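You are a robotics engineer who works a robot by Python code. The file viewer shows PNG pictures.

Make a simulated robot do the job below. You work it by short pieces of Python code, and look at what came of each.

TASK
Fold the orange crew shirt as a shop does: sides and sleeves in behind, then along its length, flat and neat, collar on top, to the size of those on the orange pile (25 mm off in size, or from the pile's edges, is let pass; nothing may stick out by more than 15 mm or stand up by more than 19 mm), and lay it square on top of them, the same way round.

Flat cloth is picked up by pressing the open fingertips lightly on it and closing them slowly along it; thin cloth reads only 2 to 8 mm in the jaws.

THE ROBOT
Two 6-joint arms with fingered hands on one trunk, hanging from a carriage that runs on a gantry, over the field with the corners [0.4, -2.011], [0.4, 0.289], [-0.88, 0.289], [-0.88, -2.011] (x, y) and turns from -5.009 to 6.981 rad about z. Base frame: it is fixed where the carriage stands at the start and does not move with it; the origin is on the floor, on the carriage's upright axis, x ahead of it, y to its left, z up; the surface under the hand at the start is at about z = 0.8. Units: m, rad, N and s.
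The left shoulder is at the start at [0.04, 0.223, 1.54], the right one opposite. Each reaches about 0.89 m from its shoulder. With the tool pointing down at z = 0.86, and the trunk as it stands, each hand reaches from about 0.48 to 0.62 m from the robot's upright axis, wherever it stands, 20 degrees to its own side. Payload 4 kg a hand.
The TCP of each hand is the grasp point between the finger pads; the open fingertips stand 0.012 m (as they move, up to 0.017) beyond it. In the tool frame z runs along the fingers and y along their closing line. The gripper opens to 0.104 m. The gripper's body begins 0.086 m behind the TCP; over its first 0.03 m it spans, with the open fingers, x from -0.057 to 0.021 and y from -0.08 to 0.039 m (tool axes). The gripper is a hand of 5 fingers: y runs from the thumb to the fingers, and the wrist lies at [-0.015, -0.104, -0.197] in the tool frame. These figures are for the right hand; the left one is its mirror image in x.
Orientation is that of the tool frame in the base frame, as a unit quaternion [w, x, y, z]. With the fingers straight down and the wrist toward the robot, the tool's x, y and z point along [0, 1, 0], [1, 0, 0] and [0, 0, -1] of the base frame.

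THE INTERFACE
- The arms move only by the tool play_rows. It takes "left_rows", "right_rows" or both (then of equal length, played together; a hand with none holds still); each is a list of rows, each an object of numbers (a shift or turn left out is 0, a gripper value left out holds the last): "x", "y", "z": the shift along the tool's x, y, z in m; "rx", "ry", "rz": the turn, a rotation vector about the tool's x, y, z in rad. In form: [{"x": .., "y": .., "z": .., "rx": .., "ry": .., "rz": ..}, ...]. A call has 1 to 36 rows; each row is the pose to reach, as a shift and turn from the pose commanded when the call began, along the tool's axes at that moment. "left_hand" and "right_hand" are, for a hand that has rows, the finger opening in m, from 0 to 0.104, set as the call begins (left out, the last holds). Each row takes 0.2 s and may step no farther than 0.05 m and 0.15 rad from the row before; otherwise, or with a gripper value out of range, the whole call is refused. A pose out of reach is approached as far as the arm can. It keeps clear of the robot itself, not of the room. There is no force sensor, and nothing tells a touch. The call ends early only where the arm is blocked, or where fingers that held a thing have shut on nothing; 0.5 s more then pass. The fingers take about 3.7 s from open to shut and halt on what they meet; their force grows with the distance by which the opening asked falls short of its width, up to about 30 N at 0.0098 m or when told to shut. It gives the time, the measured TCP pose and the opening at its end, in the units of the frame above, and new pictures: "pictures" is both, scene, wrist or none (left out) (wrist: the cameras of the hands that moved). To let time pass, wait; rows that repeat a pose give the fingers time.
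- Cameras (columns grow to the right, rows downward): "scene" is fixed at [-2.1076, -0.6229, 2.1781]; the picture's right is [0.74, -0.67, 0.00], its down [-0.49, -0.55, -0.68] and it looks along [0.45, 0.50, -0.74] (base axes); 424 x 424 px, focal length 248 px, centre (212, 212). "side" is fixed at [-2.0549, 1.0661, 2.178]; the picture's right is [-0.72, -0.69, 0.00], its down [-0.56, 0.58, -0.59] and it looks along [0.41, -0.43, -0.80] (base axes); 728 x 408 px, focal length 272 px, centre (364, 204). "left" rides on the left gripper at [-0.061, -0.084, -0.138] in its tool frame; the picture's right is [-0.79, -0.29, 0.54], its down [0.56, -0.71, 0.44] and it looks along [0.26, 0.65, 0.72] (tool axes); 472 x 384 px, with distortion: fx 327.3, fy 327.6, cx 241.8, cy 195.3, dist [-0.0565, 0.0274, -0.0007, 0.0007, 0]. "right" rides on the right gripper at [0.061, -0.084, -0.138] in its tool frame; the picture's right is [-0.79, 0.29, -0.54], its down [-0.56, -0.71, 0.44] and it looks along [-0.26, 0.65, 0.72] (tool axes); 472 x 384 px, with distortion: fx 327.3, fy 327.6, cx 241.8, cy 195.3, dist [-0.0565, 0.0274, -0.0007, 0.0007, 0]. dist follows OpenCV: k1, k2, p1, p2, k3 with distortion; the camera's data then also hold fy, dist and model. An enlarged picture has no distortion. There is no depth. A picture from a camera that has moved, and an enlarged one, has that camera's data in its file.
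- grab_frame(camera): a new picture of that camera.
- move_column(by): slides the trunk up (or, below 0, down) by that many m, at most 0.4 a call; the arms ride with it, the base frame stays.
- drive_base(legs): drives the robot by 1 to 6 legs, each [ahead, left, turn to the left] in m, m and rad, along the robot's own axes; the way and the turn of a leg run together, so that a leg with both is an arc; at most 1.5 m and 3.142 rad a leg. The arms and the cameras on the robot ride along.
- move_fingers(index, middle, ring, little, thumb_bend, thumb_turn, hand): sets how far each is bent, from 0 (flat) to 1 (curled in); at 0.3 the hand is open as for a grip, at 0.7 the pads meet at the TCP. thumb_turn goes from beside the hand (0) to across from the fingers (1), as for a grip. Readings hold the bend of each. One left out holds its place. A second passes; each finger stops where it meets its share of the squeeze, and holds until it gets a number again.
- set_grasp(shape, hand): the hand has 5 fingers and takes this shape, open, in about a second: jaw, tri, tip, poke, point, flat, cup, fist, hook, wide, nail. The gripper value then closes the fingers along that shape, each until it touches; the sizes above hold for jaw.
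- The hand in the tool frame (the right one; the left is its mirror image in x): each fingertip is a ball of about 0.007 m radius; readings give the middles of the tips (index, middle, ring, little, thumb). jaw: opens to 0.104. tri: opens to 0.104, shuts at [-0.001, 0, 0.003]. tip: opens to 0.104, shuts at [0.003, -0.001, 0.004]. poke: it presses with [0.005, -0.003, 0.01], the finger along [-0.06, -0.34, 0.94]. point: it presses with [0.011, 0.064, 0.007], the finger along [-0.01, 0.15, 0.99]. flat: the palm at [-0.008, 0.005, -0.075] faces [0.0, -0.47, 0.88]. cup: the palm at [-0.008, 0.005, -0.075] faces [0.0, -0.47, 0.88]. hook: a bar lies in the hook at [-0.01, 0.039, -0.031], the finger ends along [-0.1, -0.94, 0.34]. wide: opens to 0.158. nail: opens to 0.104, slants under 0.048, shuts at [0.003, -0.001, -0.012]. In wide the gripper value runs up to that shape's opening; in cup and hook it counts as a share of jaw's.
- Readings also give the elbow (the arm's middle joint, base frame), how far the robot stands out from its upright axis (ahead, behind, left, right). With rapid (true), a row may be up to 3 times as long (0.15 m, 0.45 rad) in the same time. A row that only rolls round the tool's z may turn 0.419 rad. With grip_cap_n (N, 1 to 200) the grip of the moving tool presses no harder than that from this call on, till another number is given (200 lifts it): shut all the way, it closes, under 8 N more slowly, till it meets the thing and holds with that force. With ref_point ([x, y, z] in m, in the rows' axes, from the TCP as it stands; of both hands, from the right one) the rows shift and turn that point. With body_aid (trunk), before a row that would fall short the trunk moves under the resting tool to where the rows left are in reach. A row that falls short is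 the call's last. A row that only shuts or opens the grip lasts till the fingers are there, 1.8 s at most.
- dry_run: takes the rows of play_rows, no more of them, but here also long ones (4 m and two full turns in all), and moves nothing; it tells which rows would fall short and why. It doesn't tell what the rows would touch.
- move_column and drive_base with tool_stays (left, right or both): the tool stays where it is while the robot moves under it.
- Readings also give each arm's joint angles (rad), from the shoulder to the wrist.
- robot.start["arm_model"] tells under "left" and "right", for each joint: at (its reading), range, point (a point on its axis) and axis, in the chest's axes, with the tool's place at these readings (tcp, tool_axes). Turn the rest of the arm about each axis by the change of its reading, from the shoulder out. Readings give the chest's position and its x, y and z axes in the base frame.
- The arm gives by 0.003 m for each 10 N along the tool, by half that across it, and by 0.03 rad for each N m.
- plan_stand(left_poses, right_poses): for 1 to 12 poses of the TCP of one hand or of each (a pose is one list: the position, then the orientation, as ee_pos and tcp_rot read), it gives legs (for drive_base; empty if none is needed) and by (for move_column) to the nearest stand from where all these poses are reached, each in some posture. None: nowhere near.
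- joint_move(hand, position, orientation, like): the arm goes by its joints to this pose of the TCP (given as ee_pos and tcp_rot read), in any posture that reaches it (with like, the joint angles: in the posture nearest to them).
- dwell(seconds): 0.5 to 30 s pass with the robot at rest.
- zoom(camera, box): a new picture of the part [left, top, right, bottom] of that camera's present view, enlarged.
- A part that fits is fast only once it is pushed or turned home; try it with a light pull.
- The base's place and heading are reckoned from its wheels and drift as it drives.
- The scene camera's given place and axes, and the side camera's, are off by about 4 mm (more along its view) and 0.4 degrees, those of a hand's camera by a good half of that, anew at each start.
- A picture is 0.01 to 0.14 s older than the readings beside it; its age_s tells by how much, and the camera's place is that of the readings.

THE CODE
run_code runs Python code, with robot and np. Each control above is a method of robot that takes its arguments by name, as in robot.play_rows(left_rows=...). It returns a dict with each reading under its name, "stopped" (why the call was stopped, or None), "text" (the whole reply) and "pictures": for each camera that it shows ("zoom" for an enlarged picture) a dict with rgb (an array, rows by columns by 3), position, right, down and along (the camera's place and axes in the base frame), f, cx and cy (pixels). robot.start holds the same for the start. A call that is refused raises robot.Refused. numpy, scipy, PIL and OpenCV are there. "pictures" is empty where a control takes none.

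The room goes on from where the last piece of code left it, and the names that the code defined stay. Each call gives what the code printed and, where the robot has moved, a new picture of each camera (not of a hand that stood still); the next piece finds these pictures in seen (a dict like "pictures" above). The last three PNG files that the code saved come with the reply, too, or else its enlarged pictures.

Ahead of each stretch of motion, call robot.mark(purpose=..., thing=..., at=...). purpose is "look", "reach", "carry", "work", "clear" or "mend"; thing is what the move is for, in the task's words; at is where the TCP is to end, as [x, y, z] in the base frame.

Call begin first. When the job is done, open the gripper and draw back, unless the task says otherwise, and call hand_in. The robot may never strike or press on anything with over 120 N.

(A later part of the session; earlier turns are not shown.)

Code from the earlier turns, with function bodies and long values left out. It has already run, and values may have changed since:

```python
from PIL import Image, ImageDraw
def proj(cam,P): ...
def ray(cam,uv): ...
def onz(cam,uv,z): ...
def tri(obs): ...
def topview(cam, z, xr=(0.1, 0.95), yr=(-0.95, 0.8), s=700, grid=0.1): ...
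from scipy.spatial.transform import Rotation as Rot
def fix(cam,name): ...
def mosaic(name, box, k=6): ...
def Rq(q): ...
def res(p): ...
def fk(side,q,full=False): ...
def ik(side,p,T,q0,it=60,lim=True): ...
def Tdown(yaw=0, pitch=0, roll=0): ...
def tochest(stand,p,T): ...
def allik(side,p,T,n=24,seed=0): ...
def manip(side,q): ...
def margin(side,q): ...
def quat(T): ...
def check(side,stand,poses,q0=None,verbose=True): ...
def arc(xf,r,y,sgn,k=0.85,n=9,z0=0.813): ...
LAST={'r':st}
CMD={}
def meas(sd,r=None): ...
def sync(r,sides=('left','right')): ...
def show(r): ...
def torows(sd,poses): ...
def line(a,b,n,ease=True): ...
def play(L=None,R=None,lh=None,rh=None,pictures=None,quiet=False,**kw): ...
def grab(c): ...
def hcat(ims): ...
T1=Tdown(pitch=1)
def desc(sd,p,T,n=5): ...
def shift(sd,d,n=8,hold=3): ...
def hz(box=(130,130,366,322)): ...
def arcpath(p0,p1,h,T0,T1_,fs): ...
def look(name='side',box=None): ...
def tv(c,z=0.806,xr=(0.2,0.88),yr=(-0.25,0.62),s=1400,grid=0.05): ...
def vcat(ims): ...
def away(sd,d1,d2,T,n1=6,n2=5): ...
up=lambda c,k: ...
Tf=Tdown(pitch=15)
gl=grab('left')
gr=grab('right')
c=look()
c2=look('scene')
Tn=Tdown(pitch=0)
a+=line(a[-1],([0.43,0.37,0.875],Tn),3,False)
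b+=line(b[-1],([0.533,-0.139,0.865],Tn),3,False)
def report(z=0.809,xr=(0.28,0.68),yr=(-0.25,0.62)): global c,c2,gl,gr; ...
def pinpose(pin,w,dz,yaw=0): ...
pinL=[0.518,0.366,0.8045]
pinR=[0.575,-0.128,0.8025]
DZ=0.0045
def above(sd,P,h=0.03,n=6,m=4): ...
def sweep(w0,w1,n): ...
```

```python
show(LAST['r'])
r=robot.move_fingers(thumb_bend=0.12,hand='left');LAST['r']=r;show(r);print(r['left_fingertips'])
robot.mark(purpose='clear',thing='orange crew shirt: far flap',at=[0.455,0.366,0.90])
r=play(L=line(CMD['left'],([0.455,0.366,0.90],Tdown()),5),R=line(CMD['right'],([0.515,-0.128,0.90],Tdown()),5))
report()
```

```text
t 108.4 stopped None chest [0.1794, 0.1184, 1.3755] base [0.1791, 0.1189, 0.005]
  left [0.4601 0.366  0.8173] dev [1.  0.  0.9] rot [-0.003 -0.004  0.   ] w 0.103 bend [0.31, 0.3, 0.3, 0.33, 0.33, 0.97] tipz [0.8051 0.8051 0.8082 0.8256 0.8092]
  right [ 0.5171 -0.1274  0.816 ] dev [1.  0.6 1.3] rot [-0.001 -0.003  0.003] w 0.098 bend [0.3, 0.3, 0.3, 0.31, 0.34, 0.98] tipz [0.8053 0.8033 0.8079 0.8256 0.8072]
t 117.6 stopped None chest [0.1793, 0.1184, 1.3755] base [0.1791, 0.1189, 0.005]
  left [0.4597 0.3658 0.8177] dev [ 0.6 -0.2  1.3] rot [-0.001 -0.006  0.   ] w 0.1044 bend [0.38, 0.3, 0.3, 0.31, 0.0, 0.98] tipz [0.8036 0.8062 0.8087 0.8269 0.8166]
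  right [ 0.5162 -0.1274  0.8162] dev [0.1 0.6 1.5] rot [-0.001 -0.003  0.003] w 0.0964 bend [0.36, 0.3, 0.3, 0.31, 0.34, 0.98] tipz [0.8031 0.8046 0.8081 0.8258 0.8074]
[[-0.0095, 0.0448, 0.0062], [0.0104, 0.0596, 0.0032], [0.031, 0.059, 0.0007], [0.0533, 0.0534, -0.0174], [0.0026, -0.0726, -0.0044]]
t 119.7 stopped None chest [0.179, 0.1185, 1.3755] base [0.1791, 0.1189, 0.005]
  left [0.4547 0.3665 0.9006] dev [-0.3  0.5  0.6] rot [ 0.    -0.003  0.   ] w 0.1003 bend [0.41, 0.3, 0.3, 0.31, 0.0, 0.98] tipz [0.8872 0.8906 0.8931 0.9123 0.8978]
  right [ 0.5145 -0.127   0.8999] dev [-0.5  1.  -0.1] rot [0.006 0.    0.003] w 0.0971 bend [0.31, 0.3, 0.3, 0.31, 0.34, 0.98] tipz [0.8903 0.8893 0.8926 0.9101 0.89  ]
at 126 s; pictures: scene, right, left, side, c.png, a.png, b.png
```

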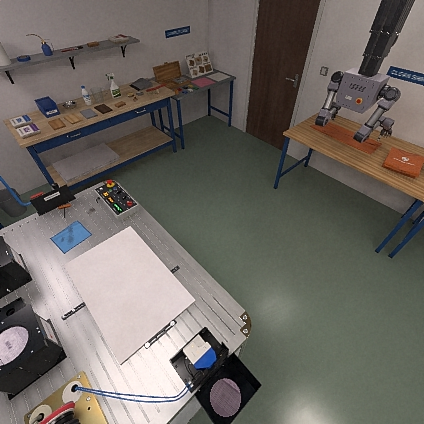

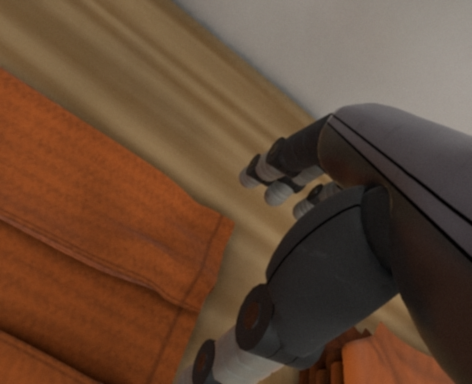

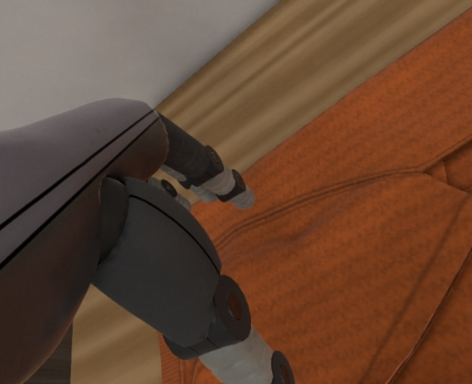

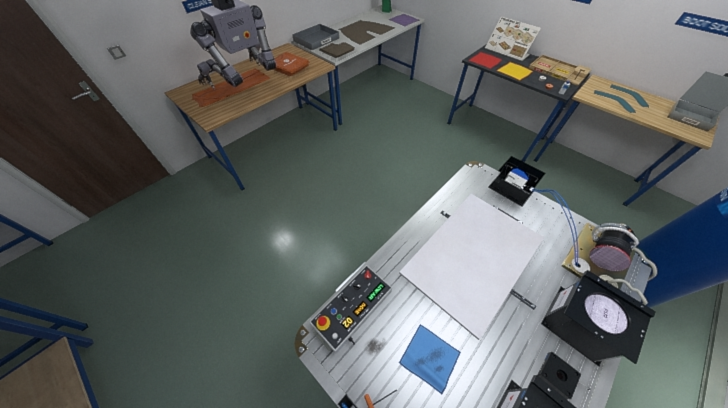

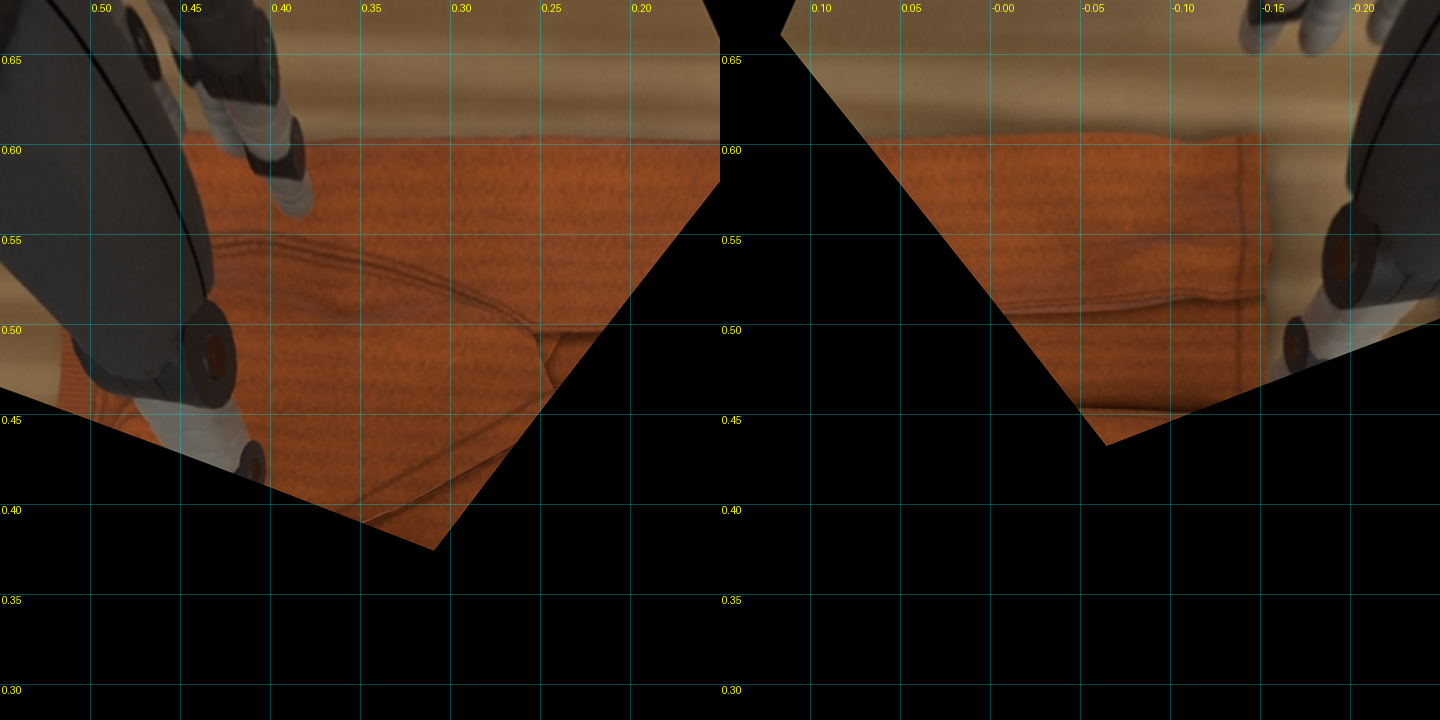

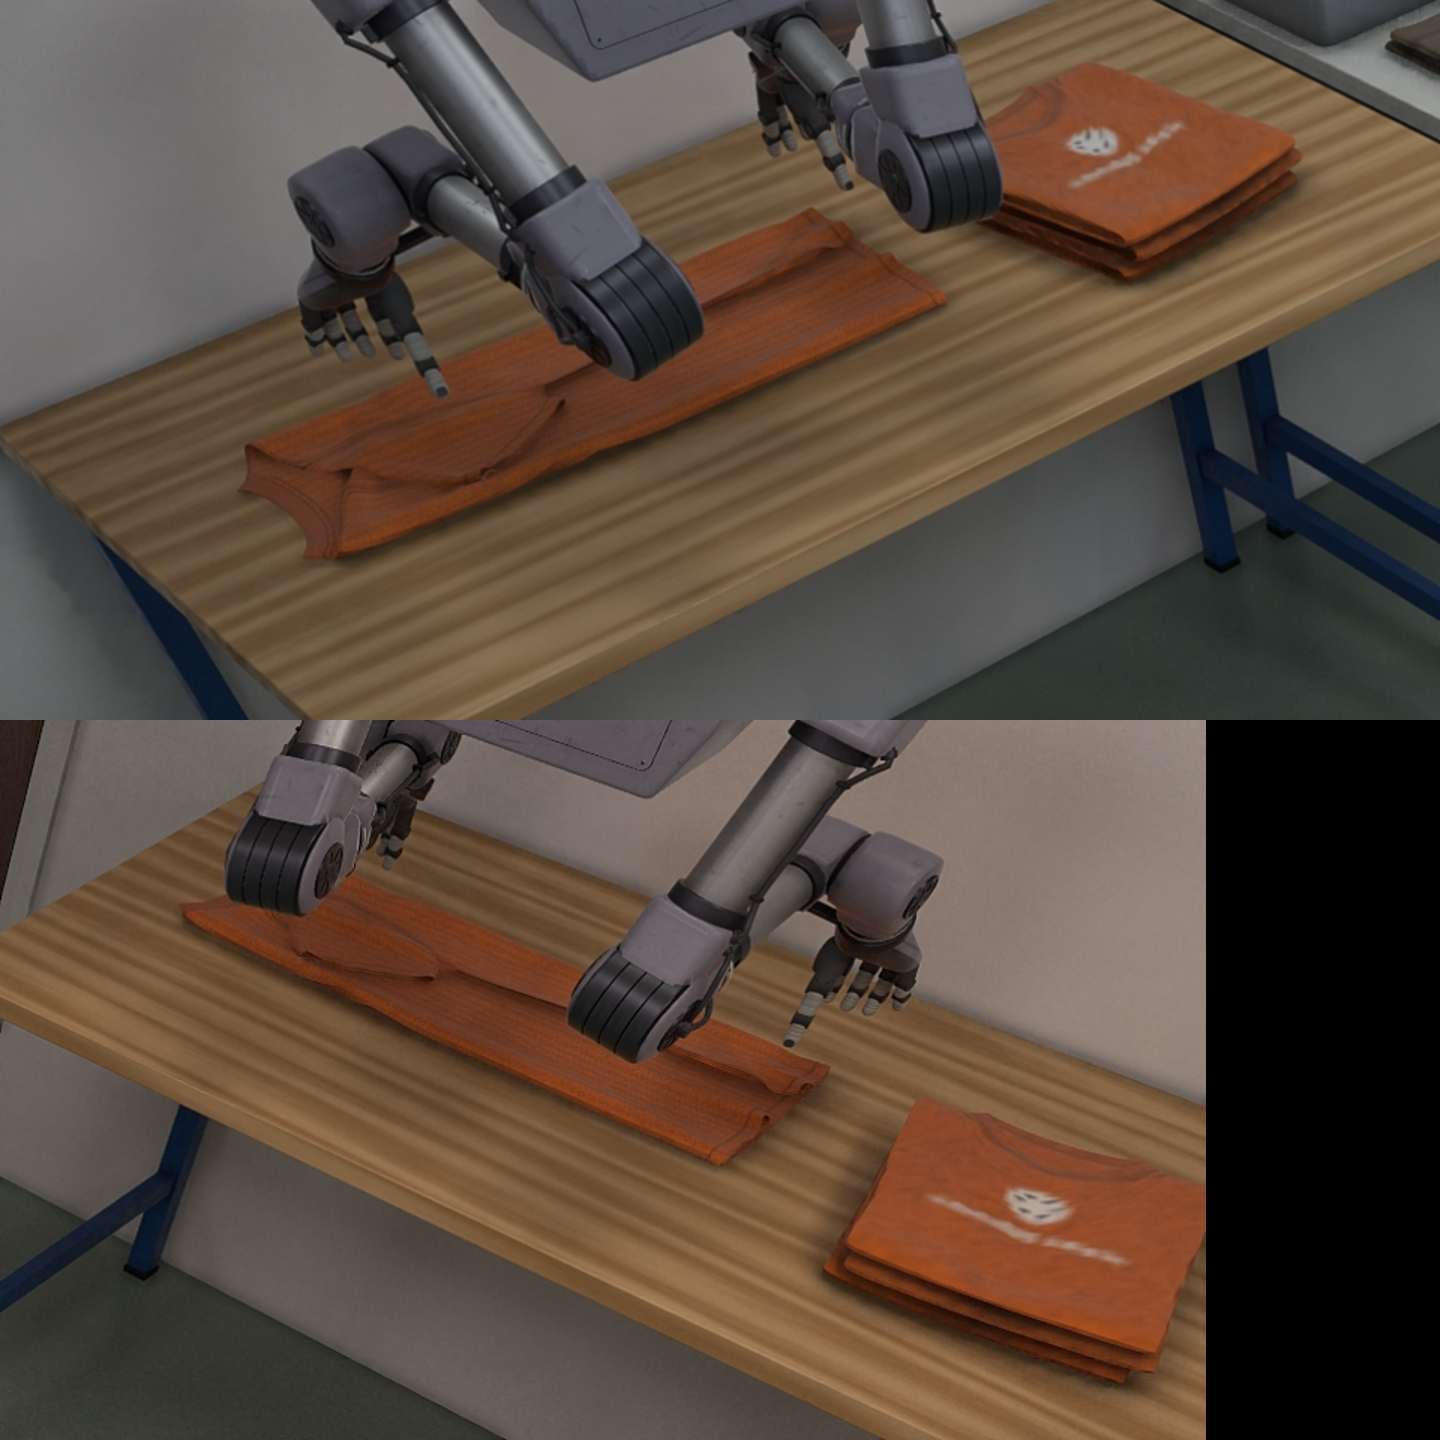

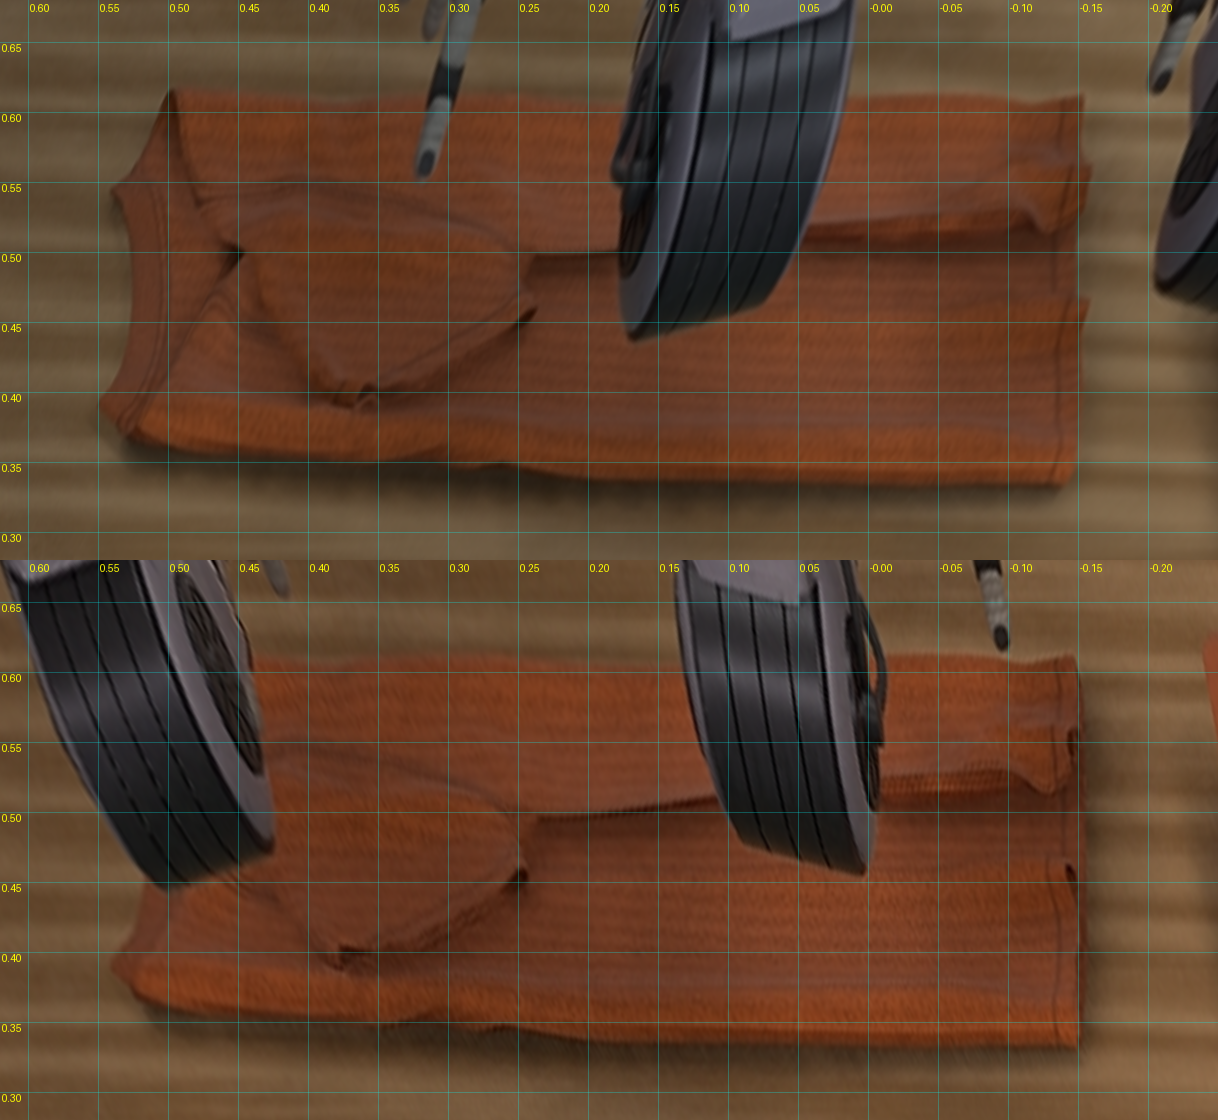

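```python
def segd(p1,q1,p2,q2,n=7):
    s=np.linspace(0,1,n)[:,None];A_=p1+(q1-p1)*s;B_=p2+(q2-p2)*s
    return np.linalg.norm(A_[:,None]-B_[None],axis=-1).min()
def caps(side,q):
    p,T,pts,axs=fk(side,q,True);sx=1 if side=='right' else -1
    cam=p+T@np.array([0.061*sx,-0.084,-0.138]);palm=p+T@np.array([-0.015*sx,0.0,-0.09])
    return [(pts[1],pts[3],0.06),(pts[3],pts[5],0.055),(pts[5],pts[6],0.055),(pts[6],palm,0.05),(palm,p+T@np.array([-0.015*sx,0,-0.02]),0.06),(cam,cam,0.03)]
def clear(qL,qR):
    return min(segd(a[0],a[1],b[0],b[1])-a[2]-b[2] for a in caps('left',qL) for b in caps('right',qR))
def evalpair(stand,Ls,Rs,qL=None,qR=None):
    oL=check('left',stand,Ls,qL,False);oR=check('right',stand,Rs,qR,False)
    return (max(o[0] for o in oL+oR),min(o[1] for o in oL+oR),min(o[2] for o in oL+oR),min(clear(a[3],b[3]) for a,b in zip(oL,oR))),oL,oR
def R2(a):return np.array([[np.cos(a),-np.sin(a)],[np.sin(a),np.cos(a)]])
pL0=np.array([0.486,0.405]);pR0=np.array([0.474,-0.035])
ang=np.radians(91.3)   # strip leans 1.3 deg
sh0=np.array([0.488,0.507]);sh1=np.array([0.115,0.15])
POLE=np.linalg.solve(np.eye(2)-R2(ang),sh1-R2(ang)@sh0);print(POLE)
def turnpath(p0,z,yaw0,ss):
    return [(np.r_[POLE+R2(ang*s)@(p0-POLE),z],Tdown(yaw=yaw0+np.degrees(ang*s))) for s in ss]
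ss=np.linspace(0,1,7);best=[]
for h in(30,40,50):
  for dist in(0.36,0.42,0.48):
    for lat in(-0.04,0.03):
      for yl,yr in((0,0),(-20,0),(-20,20)):
        H=np.radians(h);xy=np.array([0.45,0.17])+R2(H)@np.array([-dist,lat])
        e=evalpair((xy[0],xy[1],H,1.3755),turnpath(pL0,0.814,yl,ss),turnpath(pR0,0.814,yr,ss))[0]
        best.append((h,dist,lat,yl,yr,xy.round(3),np.round(e,3)))
for b_ in sorted(best,key=lambda b:-(min(b[-1][1]/3,b[-1][2],b[-1][3])-10*b[-1][0]))[:10]:print(b_)
```

```text
[0.476  0.1462]
(40, 0.48, -0.04, -20, 20, array([ 0.108, -0.169]), array([0.083, 0.   , 0.016, 0.275]))
(40, 0.48, -0.04, 0, 0, array([ 0.108, -0.169]), array([0.102, 0.   , 0.023, 0.218]))
(40, 0.48, -0.04, -20, 0, array([ 0.108, -0.169]), array([0.102, 0.   , 0.016, 0.251]))
(50, 0.48, 0.03, -20, 0, array([ 0.118, -0.178]), array([0.106, 0.   , 0.019, 0.244]))
(50, 0.48, 0.03, -20, 20, array([ 0.118, -0.178]), array([0.106, 0.   , 0.019, 0.27 ]))
(40, 0.42, -0.04, -20, 20, array([ 0.154, -0.131]), array([0.114, 0.   , 0.06 , 0.261]))
(30, 0.36, -0.04, -20, 0, array([ 0.158, -0.045]), array([0.125, 0.   , 0.035, 0.21 ]))
(30, 0.36, -0.04, -20, 20, array([ 0.158, -0.045]), array([0.125, 0.   , 0.035, 0.241]))
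(40, 0.42, -0.04, 0, 0, array([ 0.154, -0.131]), array([0.13 , 0.   , 0.072, 0.203]))
(40, 0.42, -0.04, -20, 0, array([ 0.154, -0.131]), array([0.13 , 0.   , 0.06 , 0.232]))
at 126 s; pictures: none, as the robot has not moved
```

```python
stand=(0.108,-0.169,np.radians(40),1.3755)
check('left',stand,turnpath(pL0,0.814,0,ss));check('right',stand,turnpath(pR0,0.814,0,ss))
print(robot.plan_stand(left_poses=[list(map(float,list(p)+quat(T))) for p,T in turnpath(pL0,0.814,0,ss)],right_poses=[list(map(float,list(p)+quat(T))) for p,T in turnpath(pR0,0.814,0,ss)]))
```

```text
left [0.486 0.405 0.814] e 0.0001 m 0.40 sv 0.023 [ 0.81 -0.    0.47  0.55 -0.83 -0.98] [0.2  0.2  1.16]
left [0.418 0.399 0.814] e 0.0000 m 0.42 sv 0.107 [ 0.42  0.02  1.11  0.34 -0.96 -0.55] [0.12 0.14 1.07]
left [0.354 0.374 0.814] e 0.0000 m 0.41 sv 0.132 [ 0.17  0.01  1.43  0.14 -0.96 -0.21] [0.06 0.09 1.04]
left [0.298 0.334 0.814] e 0.0000 m 0.35 sv 0.127 [-0.05 -0.05  1.64 -0.12 -0.95  0.12] [0.02 0.02 1.03]
left [0.255 0.281 0.814] e 0.0000 m 0.22 sv 0.113 [-0.23 -0.18  1.76 -0.42 -0.92  0.42] [-0.   -0.05  1.04]
left [0.227 0.218 0.814] e 0.0000 m 0.03 sv 0.097 [-0.38 -0.37  1.8  -0.77 -0.87  0.73] [ 0.   -0.13  1.07]
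left [0.217 0.15  0.814] e 0.0878 m 0.00 sv 0.087 [-0.51 -0.4   1.77 -1.14 -0.84  1.1 ] [-0.02 -0.16  1.08]
right [ 0.474 -0.035  0.814] e 0.1014 m 0.00 sv 0.089 [-0.31 -0.4   1.63 -1.11 -0.84  0.93] [ 0.14 -0.26  1.06]
right [ 0.522 -0.029  0.814] e 0.0279 m 0.00 sv 0.094 [-0.22 -0.4   1.64 -0.77 -0.84  0.55] [ 0.17 -0.24  1.06]
right [ 0.566 -0.011  0.814] e 0.0000 m 0.08 sv 0.109 [-0.09 -0.32  1.62 -0.44 -0.89  0.2 ] [ 0.21 -0.23  1.05]
right [0.604 0.018 0.814] e 0.0000 m 0.18 sv 0.123 [ 0.05 -0.22  1.53 -0.15 -0.94 -0.11] [ 0.27 -0.23  1.04]
right [0.633 0.056 0.814] e 0.0000 m 0.25 sv 0.133 [ 0.22 -0.16  1.37  0.09 -0.98 -0.4 ] [ 0.33 -0.21  1.05]
right [0.651 0.101 0.814] e 0.0000 m 0.27 sv 0.112 [ 0.41 -0.13  1.13  0.28 -1.01 -0.69] [ 0.38 -0.17  1.07]
right [0.657 0.148 0.814] e 0.0000 m 0.27 sv 0.058 [ 0.66 -0.13  0.74  0.44 -0.99 -1.01] [ 0.43 -0.13  1.12]
{'stopped': None, 'text': 'legs: None\nby: None', 'legs': None, 'by': None, 'pictures': {}}
at 128 s; pictures: scene, side
```

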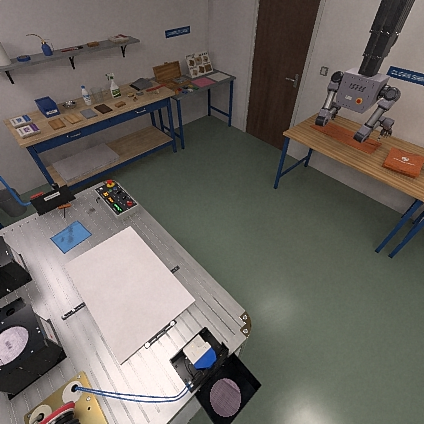

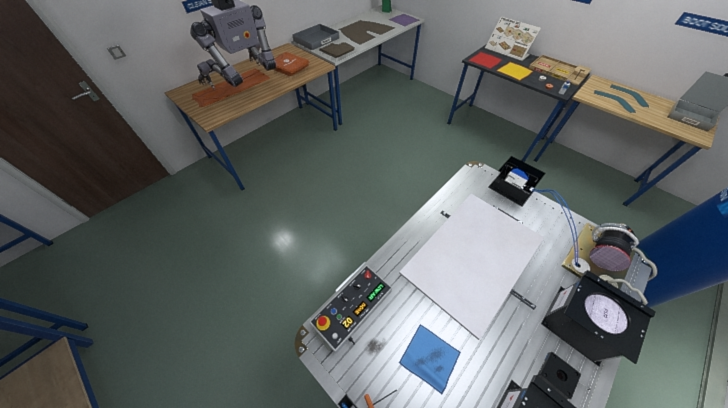

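```python
def Tp(yaw,pitch,mode='A'):
    # A: yaw about vertical after pitch ; B: toe-in about the tool's own z first, then pitch about base y
    if mode=='A':return Tdown(yaw=yaw,pitch=pitch)
    return Rot.from_euler('y',-pitch,degrees=True).as_matrix()@Tdown(yaw=yaw)
def one(x,y,dz,T,q0=None):
    q,e=ik('left',np.array([x,y,dz]),T,[0,-0.1,0,1.6,0,-0.9,0.] if q0 is None else q0);
    qr=q.copy();qr[[4,6]]*=1
    p,Tt,pts,axs=fk('left',q,True)
    c=caps('left',q);cl=2*min(min(a[0][1],a[1][1])-a[2] for a in c)
    return q,e,cl
for pitch in(0,30,45,-40):
  for yaw in(0,-20):
    print('pitch',pitch,'yaw',yaw)
    for dz in(-0.62,-0.55,-0.45,-0.35,-0.25):
        s=''
        for x in(0.25,0.35,0.45,0.55,0.62,0.7):
            q,e,cl=one(x,0.10,dz,Tp(yaw,pitch))
            s+=' | %.2f:'%x+(' --            ' if e>1e-3 else ' m%.2f s%.2f c%.2f'%(margin('left',q),manip('left',q),cl))
        print('  ',dz,s)
```

```text
pitch 0 yaw 0
   -0.62  | 0.25: --             | 0.35: --             | 0.45: m0.01 s0.08 c0.02 | 0.55: m0.09 s0.07 c0.02 | 0.62: m0.15 s0.03 c0.02 | 0.70: --            
   -0.55  | 0.25: --             | 0.35: --             | 0.45: --             | 0.55: m0.03 s0.10 c0.02 | 0.62: m0.09 s0.08 c0.02 | 0.70: --            
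   -0.45  | 0.25: --             | 0.35: --             | 0.45: --             | 0.55: --             | 0.62: m0.03 s0.12 c0.02 | 0.70: m0.11 s0.08 c0.02
   -0.35  | 0.25: --             | 0.35: --             | 0.45: --             | 0.55: --             | 0.62: --             | 0.70: m0.07 s0.11 c0.02
   -0.25  | 0.25: --             | 0.35: --             | 0.45: --             | 0.55: --             | 0.62: --             | 0.70: m0.05 s0.12 c0.02
pitch 0 yaw -20
   -0.62  | 0.25: --             | 0.35: m0.00 s0.12 c0.06 | 0.45: m0.07 s0.11 c0.08 | 0.55: m0.14 s0.10 c0.08 | 0.62: m0.19 s0.04 c0.08 | 0.70: --            
   -0.55  | 0.25: --             | 0.35: --             | 0.45: m0.00 s0.13 c0.06 | 0.55: m0.10 s0.12 c0.08 | 0.62: m0.15 s0.10 c0.08 | 0.70: --            
   -0.45  | 0.25: --             | 0.35: --             | 0.45: --             | 0.55: m0.02 s0.14 c0.07 | 0.62: m0.10 s0.13 c0.08 | 0.70: m0.17 s0.08 c0.08
   -0.35  | 0.25: --             | 0.35: --             | 0.45: --             | 0.55: --             | 0.62: m0.05 s0.15 c0.08 | 0.70: m0.14 s0.11 c0.08
   -0.25  | 0.25: --             | 0.35: --             | 0.45: --             | 0.55: --             | 0.62: m0.03 s0.14 c0.07 | 0.70: m0.12 s0.12 c0.08
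pitch 30 yaw 0
   -0.62  | 0.25: --             | 0.35: --             | 0.45: --             | 0.55: --             | 0.62: m0.26 s0.01 c0.02 | 0.70: --            
   -0.55  | 0.25: --             | 0.35: --             | 0.45: --             | 0.55: m0.20 s0.02 c0.02 | 0.62: m0.25 s0.02 c0.02 | 0.70: m0.14 s0.03 c0.02
   -0.45  | 0.25: --             | 0.35: --             | 0.45: --             | 0.55: --             | 0.62: m0.00 s0.04 c0.02 | 0.70: m0.10 s0.03 c0.02
   -0.35  | 0.25: --             | 0.35: --             | 0.45: --             | 0.55: --             | 0.62: --             | 0.70: m0.01 s0.07 c0.02
   -0.25  | 0.25: --             | 0.35: --             | 0.45: --             | 0.55: --             | 0.62: --             | 0.70: --            
pitch 30 yaw -20
   -0.62  | 0.25: m0.28 s0.03 c0.12 | 0.35: m0.22 s0.05 c0.12 | 0.45: m0.22 s0.05 c0.12 | 0.55: m0.25 s0.04 c0.12 | 0.62: m0.29 s0.02 c0.12 | 0.70: --            
   -0.55  | 0.25: m0.14 s0.06 c0.12 | 0.35: m0.10 s0.07 c0.12 | 0.45: m0.13 s0.08 c0.12 | 0.55: m0.18 s0.07 c0.12 | 0.62: m0.21 s0.06 c0.12 | 0.70: m0.27 s0.03 c0.12
   -0.45  | 0.25: --             | 0.35: --             | 0.45: --             | 0.55: m0.08 s0.11 c0.11 | 0.62: m0.14 s0.10 c0.12 | 0.70: m0.20 s0.08 c0.12
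   -0.35  | 0.25: --             | 0.35: --             | 0.45: --             | 0.55: --             | 0.62: m0.07 s0.13 c0.10 | 0.70: m0.15 s0.12 c0.12
   -0.25  | 0.25: --             | 0.35: --             | 0.45: --             | 0.55: --             | 0.62: m0.01 s0.12 c0.06 | 0.70: m0.12 s0.14 c0.12
pitch 45 yaw 0
   -0.62  | 0.25: --             | 0.35: m0.05 s0.10 c0.02 | 0.45: m0.08 s0.09 c0.02 | 0.55: m0.12 s0.06 c0.02 | 0.62: --             | 0.70: --            
   -0.55  | 0.25: --             | 0.35: --             | 0.45: --             | 0.55: m0.05 s0.04 c0.02 | 0.62: m0.10 s0.03 c0.02 | 0.70: --            
   -0.45  | 0.25: m0.12 s0.02 c0.02 | 0.35: --             | 0.45: --             | 0.55: --             | 0.62: --             | 0.70: --            
   -0.35  | 0.25: --             | 0.35: --             | 0.45: --             | 0.55: --             | 0.62: --             | 0.70: m0.06 s0.01 c0.02
   -0.25  | 0.25: --             | 0.35: --             | 0.45: --             | 0.55: --             | 0.62: --             | 0.70: --            
pitch 45 yaw -20
   -0.62  | 0.25: m0.26 s0.07 c0.12 | 0.35: m0.43 s0.05 c0.12 | 0.45: m0.41 s0.04 c0.12 | 0.55: m0.42 s0.04 c0.12 | 0.62: --             | 0.70: --            
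   -0.55  | 0.25: m0.38 s0.05 c0.12 | 0.35: m0.36 s0.03 c0.12 | 0.45: m0.31 s0.03 c0.12 | 0.55: m0.32 s0.03 c0.12 | 0.62: m0.35 s0.03 c0.12 | 0.70: --            
   -0.45  | 0.25: m0.19 s0.04 c0.12 | 0.35: m0.14 s0.06 c0.12 | 0.45: m0.13 s0.07 c0.12 | 0.55: m0.18 s0.07 c0.12 | 0.62: m0.21 s0.06 c0.12 | 0.70: m0.26 s0.04 c0.12
   -0.35  | 0.25: --             | 0.35: --             | 0.45: --             | 0.55: m0.05 s0.11 c0.09 | 0.62: m0.12 s0.10 c0.12 | 0.70: m0.19 s0.08 c0.12
   -0.25  | 0.25: --             | 0.35: --             | 0.45: --             | 0.55: --             | 0.62: m0.04 s0.12 c0.08 | 0.70: m0.14 s0.12 c0.12
pitch -40 yaw 0
   -0.62  | 0.25: --             | 0.35: m0.02 s0.13 c0.02 | 0.45: m0.10 s0.08 c0.02 | 0.55: --             | 0.62: --             | 0.70: --            
   -0.55  | 0.25: --             | 0.35: --             | 0.45: m0.05 s0.11 c0.02 | 0.55: m0.14 s0.01 c0.02 | 0.62: --             | 0.70: --            
   -0.45  | 0.25: --             | 0.35: --             | 0.45: --             | 0.55: m0.10 s0.08 c0.02 | 0.62: --             | 0.70: --            
   -0.35  | 0.25: --             | 0.35: --             | 0.45: --             | 0.55: m0.04 s0.11 c0.02 | 0.62: m0.13 s0.04 c0.02 | 0.70: --            
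   -0.25  | 0.25: --             | 0.35: --             | 0.45: --             | 0.55: --             | 0.62: m0.08 s0.06 c0.02 | 0.70: --            
pitch -40 yaw -20
   -0.62  | 0.25: --             | 0.35: --             | 0.45: m0.08 s0.07 c0.01 | 0.55: --             | 0.62: --             | 0.70: --            
   -0.55  | 0.25: --             | 0.35: --             | 0.45: m0.03 s0.11 c0.01 | 0.55: --             | 0.62: --             | 0.70: --            
   -0.45  | 0.25: --             | 0.35: --             | 0.45: --             | 0.55: m0.07 s0.08 c0.01 | 0.62: --             | 0.70: --            
   -0.35  | 0.25: --             | 0.35: --             | 0.45: --             | 0.55: m0.03 s0.10 c0.01 | 0.62: m0.11 s0.02 c0.01 | 0.70: --            
   -0.25  | 0.25: --             | 0.35: --             | 0.45: --             | 0.55: --             | 0.62: m0.10 s0.05 c0.01 | 0.70: --
at 128 s; pictures: none, as the robot has not moved
```

```python
def fastmap(T,y,seeds,dzs=(-0.62,-0.55,-0.45,-0.35,-0.25),xs=(0.25,0.35,0.45,0.55,0.62,0.7)):
    for dz in dzs:
        s=''
        for x in xs:
            b=None
            for k,q0 in enumerate(seeds):
                q,e,cl=one(x,y,dz,T,q0)
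                if e<1e-3 and (b is None or margin('left',q)>b[0]):b=(margin('left',q),manip('left',q),cl,k)
            s+=' | %.2f:'%x+(' --            ' if b is None else ' m%.2f s%.2f c%.2f'%b[:3])
        print('  ',dz,s)
A0=[[0,0.1,0,1.6,0.6,-0.9,-0.6]]
for yaw in(-45,-70,-90):
    print('branch A yaw',yaw);fastmap(Tdown(yaw=yaw),0.10,A0)
for yaw in(0,-25,-50):
    for nm,sd_ in(('B-',[[0,0.3,0,1.6,-2.5,0.9,2.5]]),('B--',[[0,0.3,0,1.6,-2.5,0.9,-2.7]]),('B+',[[0,0.1,0,1.6,2.6,0.9,-2.5]])):
        print('branch',nm,'yaw',yaw);fastmap(Tdown(yaw=yaw),0.10,sd_,dzs=(-0.6,-0.45,-0.3))
```

```text
branch A yaw -45
   -0.62  | 0.25: m0.07 s0.13 c0.10 | 0.35: m0.12 s0.13 c0.10 | 0.45: m0.18 s0.13 c0.10 | 0.55: m0.23 s0.10 c0.10 | 0.62: --             | 0.70: --            
   -0.55  | 0.25: --             | 0.35: m0.04 s0.12 c0.08 | 0.45: m0.12 s0.14 c0.10 | 0.55: m0.19 s0.13 c0.10 | 0.62: m0.23 s0.08 c0.10 | 0.70: --            
   -0.45  | 0.25: --             | 0.35: --             | 0.45: m0.03 s0.11 c0.08 | 0.55: m0.14 s0.14 c0.10 | 0.62: m0.20 s0.12 c0.10 | 0.70: m0.25 s0.05 c0.10
   -0.35  | 0.25: --             | 0.35: --             | 0.45: --             | 0.55: m0.09 s0.13 c0.10 | 0.62: m0.17 s0.14 c0.10 | 0.70: m0.23 s0.09 c0.10
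   -0.25  | 0.25: --             | 0.35: --             | 0.45: --             | 0.55: m0.05 s0.11 c0.10 | 0.62: m0.15 s0.14 c0.10 | 0.70: m0.21 s0.10 c0.10
branch A yaw -70
   -0.62  | 0.25: m0.15 s0.12 c0.09 | 0.35: m0.20 s0.14 c0.09 | 0.45: m0.24 s0.13 c0.09 | 0.55: m0.28 s0.06 c0.09 | 0.62: --             | 0.70: --            
   -0.55  | 0.25: m0.07 s0.10 c0.09 | 0.35: m0.14 s0.12 c0.09 | 0.45: m0.21 s0.14 c0.09 | 0.55: m0.26 s0.10 c0.09 | 0.62: m0.29 s0.02 c0.09 | 0.70: --            
   -0.45  | 0.25: --             | 0.35: m0.04 s0.08 c0.08 | 0.45: m0.15 s0.12 c0.09 | 0.55: m0.23 s0.13 c0.09 | 0.62: m0.26 s0.09 c0.09 | 0.70: --            
   -0.35  | 0.25: --             | 0.35: --             | 0.45: --             | 0.55: m0.13 s0.13 c0.09 | 0.62: m0.25 s0.12 c0.09 | 0.70: m0.29 s0.03 c0.09
   -0.25  | 0.25: --             | 0.35: --             | 0.45: --             | 0.55: --             | 0.62: m0.09 s0.13 c0.09 | 0.70: m0.28 s0.06 c0.09
branch A yaw -90
   -0.62  | 0.25: m0.17 s0.13 c0.08 | 0.35: m0.22 s0.14 c0.08 | 0.45: m0.26 s0.11 c0.08 | 0.55: --             | 0.62: --             | 0.70: --            
   -0.55  | 0.25: m0.10 s0.10 c0.08 | 0.35: m0.18 s0.12 c0.08 | 0.45: m0.23 s0.13 c0.08 | 0.55: m0.28 s0.07 c0.08 | 0.62: --             | 0.70: --            
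   -0.45  | 0.25: --             | 0.35: --             | 0.45: m0.08 s0.12 c0.08 | 0.55: m0.24 s0.11 c0.08 | 0.62: m0.29 s0.05 c0.08 | 0.70: --            
   -0.35  | 0.25: --             | 0.35: --             | 0.45: --             | 0.55: m0.01 s0.13 c0.08 | 0.62: m0.19 s0.09 c0.08 | 0.70: --            
   -0.25  | 0.25: --             | 0.35: --             | 0.45: --             | 0.55: --             | 0.62: m0.00 s0.10 c0.08 | 0.70: --            
branch B- yaw 0
   -0.6  | 0.25: --             | 0.35: --             | 0.45: --             | 0.55: --             | 0.62: --             | 0.70: --            
   -0.45  | 0.25: --             | 0.35: --             | 0.45: --             | 0.55: --             | 0.62: --             | 0.70: --            
   -0.3  | 0.25: --             | 0.35: --             | 0.45: --             | 0.55: --             | 0.62: --             | 0.70: --            
branch B-- yaw 0
   -0.6  | 0.25: --             | 0.35: --             | 0.45: --             | 0.55: --             | 0.62: --             | 0.70: --            
   -0.45  | 0.25: --             | 0.35: --             | 0.45: --             | 0.55: --             | 0.62: --             | 0.70: --            
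   -0.3  | 0.25: --             | 0.35: --             | 0.45: --             | 0.55: --             | 0.62: --             | 0.70: --            
branch B+ yaw 0
   -0.6  | 0.25: --             | 0.35: --             | 0.45: --             | 0.55: --             | 0.62: --             | 0.70: --            
   -0.45  | 0.25: --             | 0.35: --             | 0.45: --             | 0.55: --             | 0.62: --             | 0.70: --            
   -0.3  | 0.25: --             | 0.35: --             | 0.45: --             | 0.55: --             | 0.62: --             | 0.70: --            
branch B- yaw -25
   -0.6  | 0.25: m0.11 s0.09 c0.10 | 0.35: m0.06 s0.11 c0.10 | 0.45: m0.05 s0.11 c0.10 | 0.55: m0.08 s0.09 c0.10 | 0.62: m0.17 s0.05 c0.10 | 0.70: --            
   -0.45  | 0.25: --             | 0.35: --             | 0.45: --             | 0.55: --             | 0.62: --             | 0.70: m0.03 s0.07 c0.10
   -0.3  | 0.25: --             | 0.35: --             | 0.45: --             | 0.55: --             | 0.62: --             | 0.70: --            
branch B-- yaw -25
   -0.6  | 0.25: --             | 0.35: --             | 0.45: --             | 0.55: --             | 0.62: --             | 0.70: --            
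   -0.45  | 0.25: --             | 0.35: --             | 0.45: --             | 0.55: --             | 0.62: --             | 0.70: --            
   -0.3  | 0.25: --             | 0.35: --             | 0.45: --             | 0.55: --             | 0.62: --             | 0.70: --            
branch B+ yaw -25
   -0.6  | 0.25: --             | 0.35: --             | 0.45: --             | 0.55: --             | 0.62: --             | 0.70: --            
   -0.45  | 0.25: --             | 0.35: --             | 0.45: --             | 0.55: --             | 0.62: --             | 0.70: --            
   -0.3  | 0.25: --             | 0.35: --             | 0.45: --             | 0.55: --             | 0.62: --             | 0.70: --            
branch B- yaw -50
   -0.6  | 0.25: m0.39 s0.10 c0.10 | 0.35: m0.35 s0.11 c0.10 | 0.45: m0.35 s0.11 c0.10 | 0.55: m0.39 s0.08 c0.10 | 0.62: --             | 0.70: --            
   -0.45  | 0.25: m0.22 s0.09 c0.10 | 0.35: m0.29 s0.11 c0.10 | 0.45: m0.27 s0.13 c0.10 | 0.55: m0.27 s0.13 c0.10 | 0.62: m0.27 s0.10 c0.10 | 0.70: m0.10 s0.01 c0.10
   -0.3  | 0.25: --             | 0.35: m0.11 s0.08 c0.10 | 0.45: m0.17 s0.11 c0.10 | 0.55: m0.27 s0.15 c0.10 | 0.62: m0.25 s0.13 c0.10 | 0.70: m0.24 s0.08 c0.10
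branch B-- yaw -50
   -0.6  | 0.25: --             | 0.35: --             | 0.45: --             | 0.55: --             | 0.62: --             | 0.70: --            
   -0.45  | 0.25: --             | 0.35: --             | 0.45: --             | 0.55: --             | 0.62: --             | 0.70: --            
   -0.3  | 0.25: --             | 0.35: --             | 0.45: --             | 0.55: --             | 0.62: --             | 0.70: --            
branch B+ yaw -50
   -0.6  | 0.25: --             | 0.35: --             | 0.45: --             | 0.55: --             | 0.62: --             | 0.70: --            
   -0.45  | 0.25: --             | 0.35: --             | 0.45: --             | 0.55: --             | 0.62: --             | 0.70: --            
   -0.3  | 0.25: --             | 0.35: --             | 0.45: --             | 0.55: --             | 0.62: --             | 0.70: --
at 128 s; pictures: none, as the robot has not moved
```

```python
robot.mark(purpose='reach',thing='orange crew shirt: both ends of the side-folded strip',at=[0.487,0.42,0.813])
r=robot.drive_base(legs=[[0,0.115,0]]);sync(r);show(r)
L6=grab('left');R6=grab('right')
stand=(r['chest position'][0],r['chest position'][1],r['robot x, y, heading'][2],1.3755)
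PL=(np.array([0.487,0.42,0.8128]),T1);PR=(np.array([0.474,-0.04,0.8125]),T1)
check('left',stand,[PL]);check('right',stand,[PR])
r=play(L=above('left',PL,0.025,6,4),R=above('right',PR,0.025,6,4),lh=0.09,rh=0.09)
hcat([topview(L6,0.807,(0.3,0.68),(0.2,0.6),1800,0.05),topview(R6,0.807,(0.3,0.68),(-0.2,0.2),1800,0.05)]).save('c.png')
```

```text
t 131.1 stopped None chest [0.178, 0.2323, 1.3755] base [0.1791, 0.232, -0.001]
  left [0.4534 0.4803 0.9001] dev [0. 0. 0.] rot [0. 0. 0.] w 0.1003 bend [0.41, 0.3, 0.3, 0.31, 0.0, 0.98] tipz [0.8867 0.8901 0.8926 0.9118 0.8973]
  right [ 0.5132 -0.0135  0.9   ] dev [0. 0. 0.] rot [0. 0. 0.] w 0.0971 bend [0.31, 0.3, 0.3, 0.31, 0.34, 0.98] tipz [0.8903 0.8895 0.8928 0.9103 0.8901]
left [0.487 0.42  0.813] e 0.0000 m 0.06 sv 0.119 [-0.51 -0.34  1.99 -0.18 -0.81 -0.19] [0.09 0.34 1.08]
right [ 0.474 -0.04   0.812] e 0.0001 m 0.41 sv 0.125 [-0.56  0.01  2.03  0.   -0.81  0.  ] [0.06 0.01 1.07]
t 133.6 stopped None chest [0.1779, 0.2329, 1.3755] base [0.1791, 0.2324, -0.001]
  left [0.4557 0.4773 0.8963] dev [-31.3  57.3  83.5] rot [-0.     0.015  0.   ] w 0.0938 bend [0.36, 0.35, 0.35, 0.37, 0.33, 0.98] tipz [0.885  0.8855 0.889  0.9042 0.8845]
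  right [ 0.5084 -0.0156  0.8924] dev [34.4 24.4 79.9] rot [0.003 0.017 0.003] w 0.0902 bend [0.35, 0.35, 0.35, 0.37, 0.36, 0.98] tipz [0.8807 0.8812 0.8852 0.9001 0.8828]
at 134 s; pictures: scene, right, left, side, c.png
```

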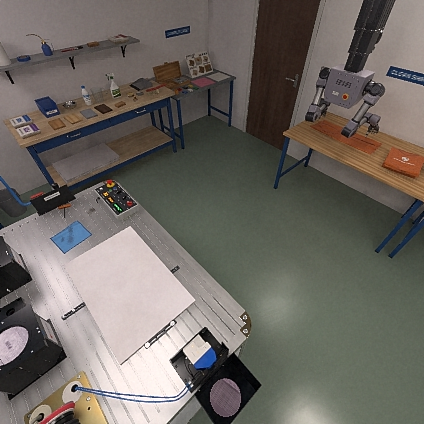

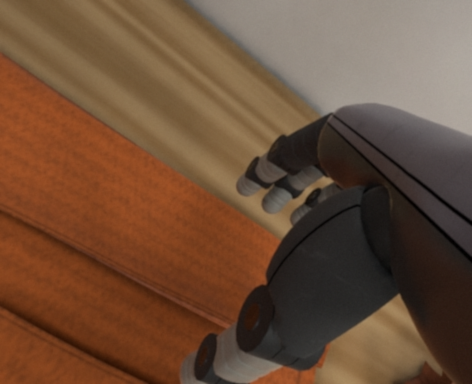

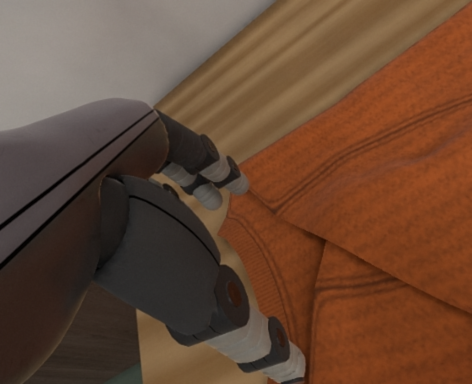

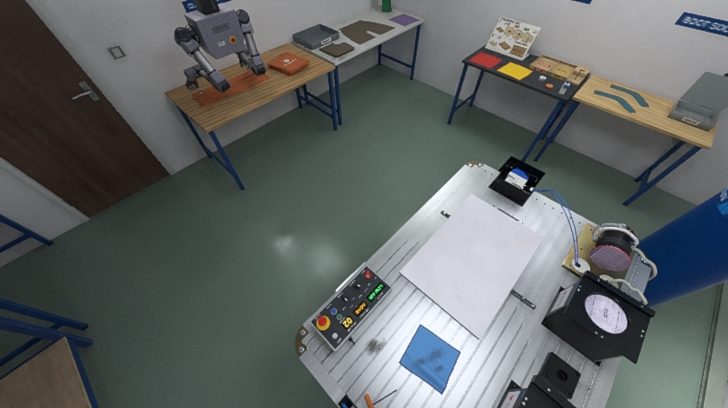

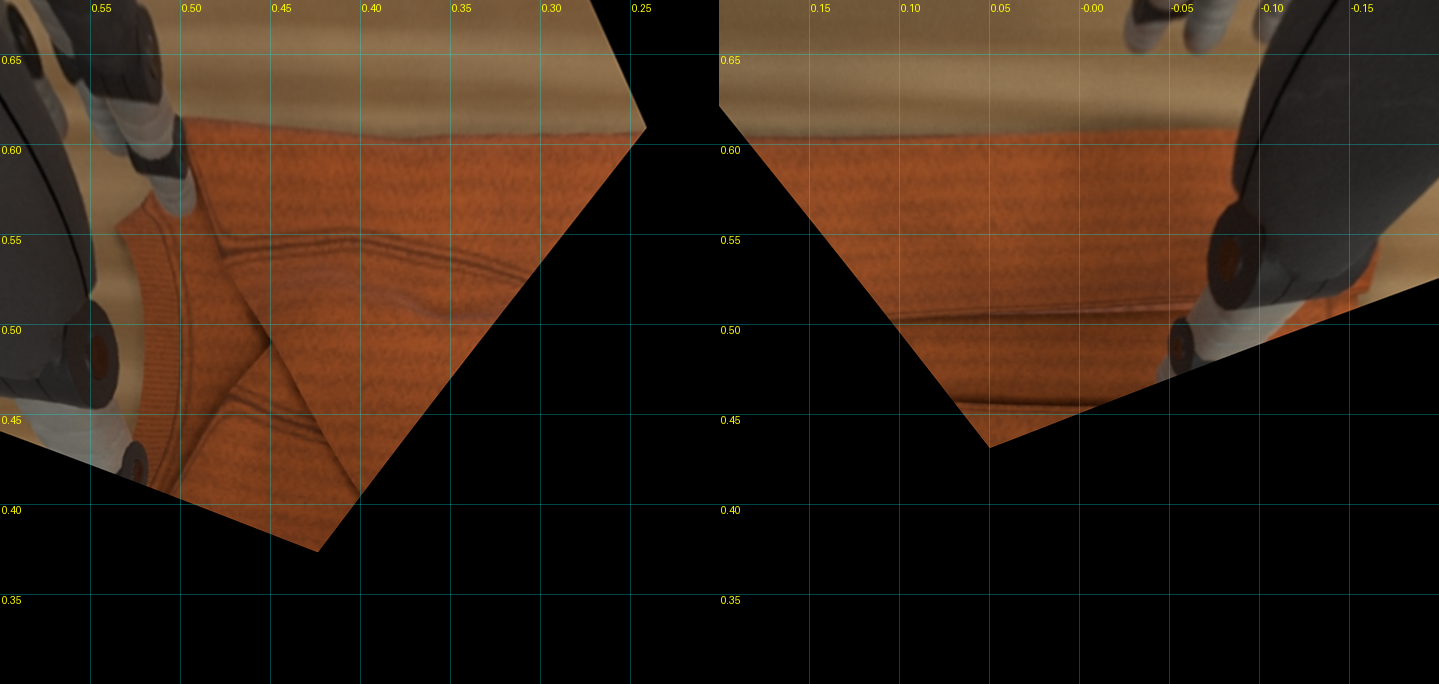

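```python
print(r['text'])
sync(r)
La=above('left',PL,0.025,6,4);Ra=above('right',PR,0.025,6,4)
d=robot.dry_run(left_rows=torows('left',La),right_rows=torows('right',Ra));print(d['text'])
check('left',stand,La,r['left_joint angles']);
```

```text
t: 133.6
left_ee_pos: [0.4557, 0.4773, 0.8963]
left_tcp_rot: [0.001, 0.707, 0.707, 0.001]
left_gripper_width: 0.0938
left_shape: jaw
left_bend: [0.36, 0.35, 0.35, 0.37, 0.33, 0.98]
left_fingertips: [[-0.0093, 0.0504, 0.0044], [0.0096, 0.0528, 0.0039], [0.0309, 0.0529, 0.0004], [0.0531, 0.0478, -0.0148], [0.0002, -0.0511, 0.0047]]
left_joint angles: [-0.607, -0.171, 0.0, 2.344, -0.061, -1.084, -0.133]
left_elbow: [0.049, 0.398, 1.08]
left hand out of reach, approached as far as the arm can: row 1 (row 1: the arm would meet the robot's body; short by 0.006 m and 0.0 rad)
right_ee_pos: [0.5084, -0.0156, 0.8924]
right_tcp_rot: [-0.001, 0.706, 0.708, 0.001]
right_gripper_width: 0.0902
right_shape: jaw
right_bend: [0.35, 0.35, 0.35, 0.37, 0.36, 0.98]
right_fingertips: [[0.01, 0.0516, 0.0047], [-0.0099, 0.0522, 0.0042], [-0.0303, 0.0523, 0.0001], [-0.0527, 0.0479, -0.0148], [-0.0001, -0.053, 0.0026]]
right_joint angles: [-0.436, -0.12, 0.0, 2.238, -0.059, -1.152, -0.084]
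right_elbow: [0.101, 0.051, 1.053]
left joints allow a turn about the tool's z of: [1.92, 0.0]
right joints allow a turn about the tool's z of: [0.0, -1.92]
trunk travel left (down, up): [-0.549, 0.251]
robot x, y, heading: [0.1791, 0.2324, -0.001]
stands out: [0.4, 0.19, 0.31, 0.31]
chest position: [0.1779, 0.2329, 1.3755]
chest axes: [[1.0, -0.0007, 0.0], [0.0007, 1.0, 0.0], [0.0, 0.0, 1.0]]
left hand would fall short: row 1, 2, 3, 4, 5, 6, 7, 8, 9, 10 (row 1: the arm would meet the robot's body; short by 0.011 m and 0.0 rad; the last pose is in reach with the trunk moved by 0.15 m; with body_aid the robot looks for a place from which the rows are in reach)
left fingertips at the last pose, as now bent (base frame): [[0.537, 0.41, 0.809], [0.539, 0.43, 0.81], [0.54, 0.451, 0.814], [0.535, 0.473, 0.829], [0.435, 0.42, 0.808]]
right fingertips at the last pose, as now bent (base frame): [[0.527, -0.031, 0.81], [0.527, -0.051, 0.81], [0.527, -0.071, 0.814], [0.522, -0.094, 0.829], [0.422, -0.041, 0.809]]
left [0.459 0.47  0.889] e 0.0000 m 0.20 sv 0.093 [-0.6  -0.2   2.31 -0.07 -1.06 -0.15] [0.05 0.39 1.08]
left [0.465 0.46  0.879] e 0.0000 m 0.15 sv 0.100 [-0.58 -0.25  2.27 -0.1  -1.03 -0.18] [0.06 0.37 1.08]
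left [0.471 0.449 0.867] e 0.0000 m 0.11 sv 0.106 [-0.56 -0.29  2.22 -0.12 -0.99 -0.21] [0.07 0.36 1.08]
left [0.478 0.437 0.855] e 0.0000 m 0.07 sv 0.112 [-0.54 -0.33  2.16 -0.15 -0.95 -0.22] [0.08 0.34 1.08]
left [0.483 0.427 0.845] e 0.0000 m 0.04 sv 0.116 [-0.53 -0.36  2.11 -0.17 -0.91 -0.23] [0.08 0.33 1.08]
left [0.487 0.42  0.838] e 0.0000 m 0.02 sv 0.118 [-0.52 -0.38  2.08 -0.18 -0.88 -0.23] [0.09 0.33 1.08]
left [0.487 0.42  0.833] e 0.0001 m 0.03 sv 0.119 [-0.52 -0.37  2.06 -0.18 -0.87 -0.22] [0.09 0.33 1.08]
left [0.487 0.42  0.825] e 0.0000 m 0.04 sv 0.120 [-0.51 -0.36  2.04 -0.18 -0.84 -0.21] [0.09 0.34 1.08]
left [0.487 0.42  0.818] e 0.0000 m 0.06 sv 0.120 [-0.51 -0.35  2.01 -0.18 -0.82 -0.2 ] [0.09 0.34 1.08]
left [0.487 0.42  0.813] e 0.0001 m 0.06 sv 0.119 [-0.51 -0.34  1.99 -0.18 -0.81 -0.19] [0.09 0.34 1.08]
at 134 s; pictures: scene, side
```

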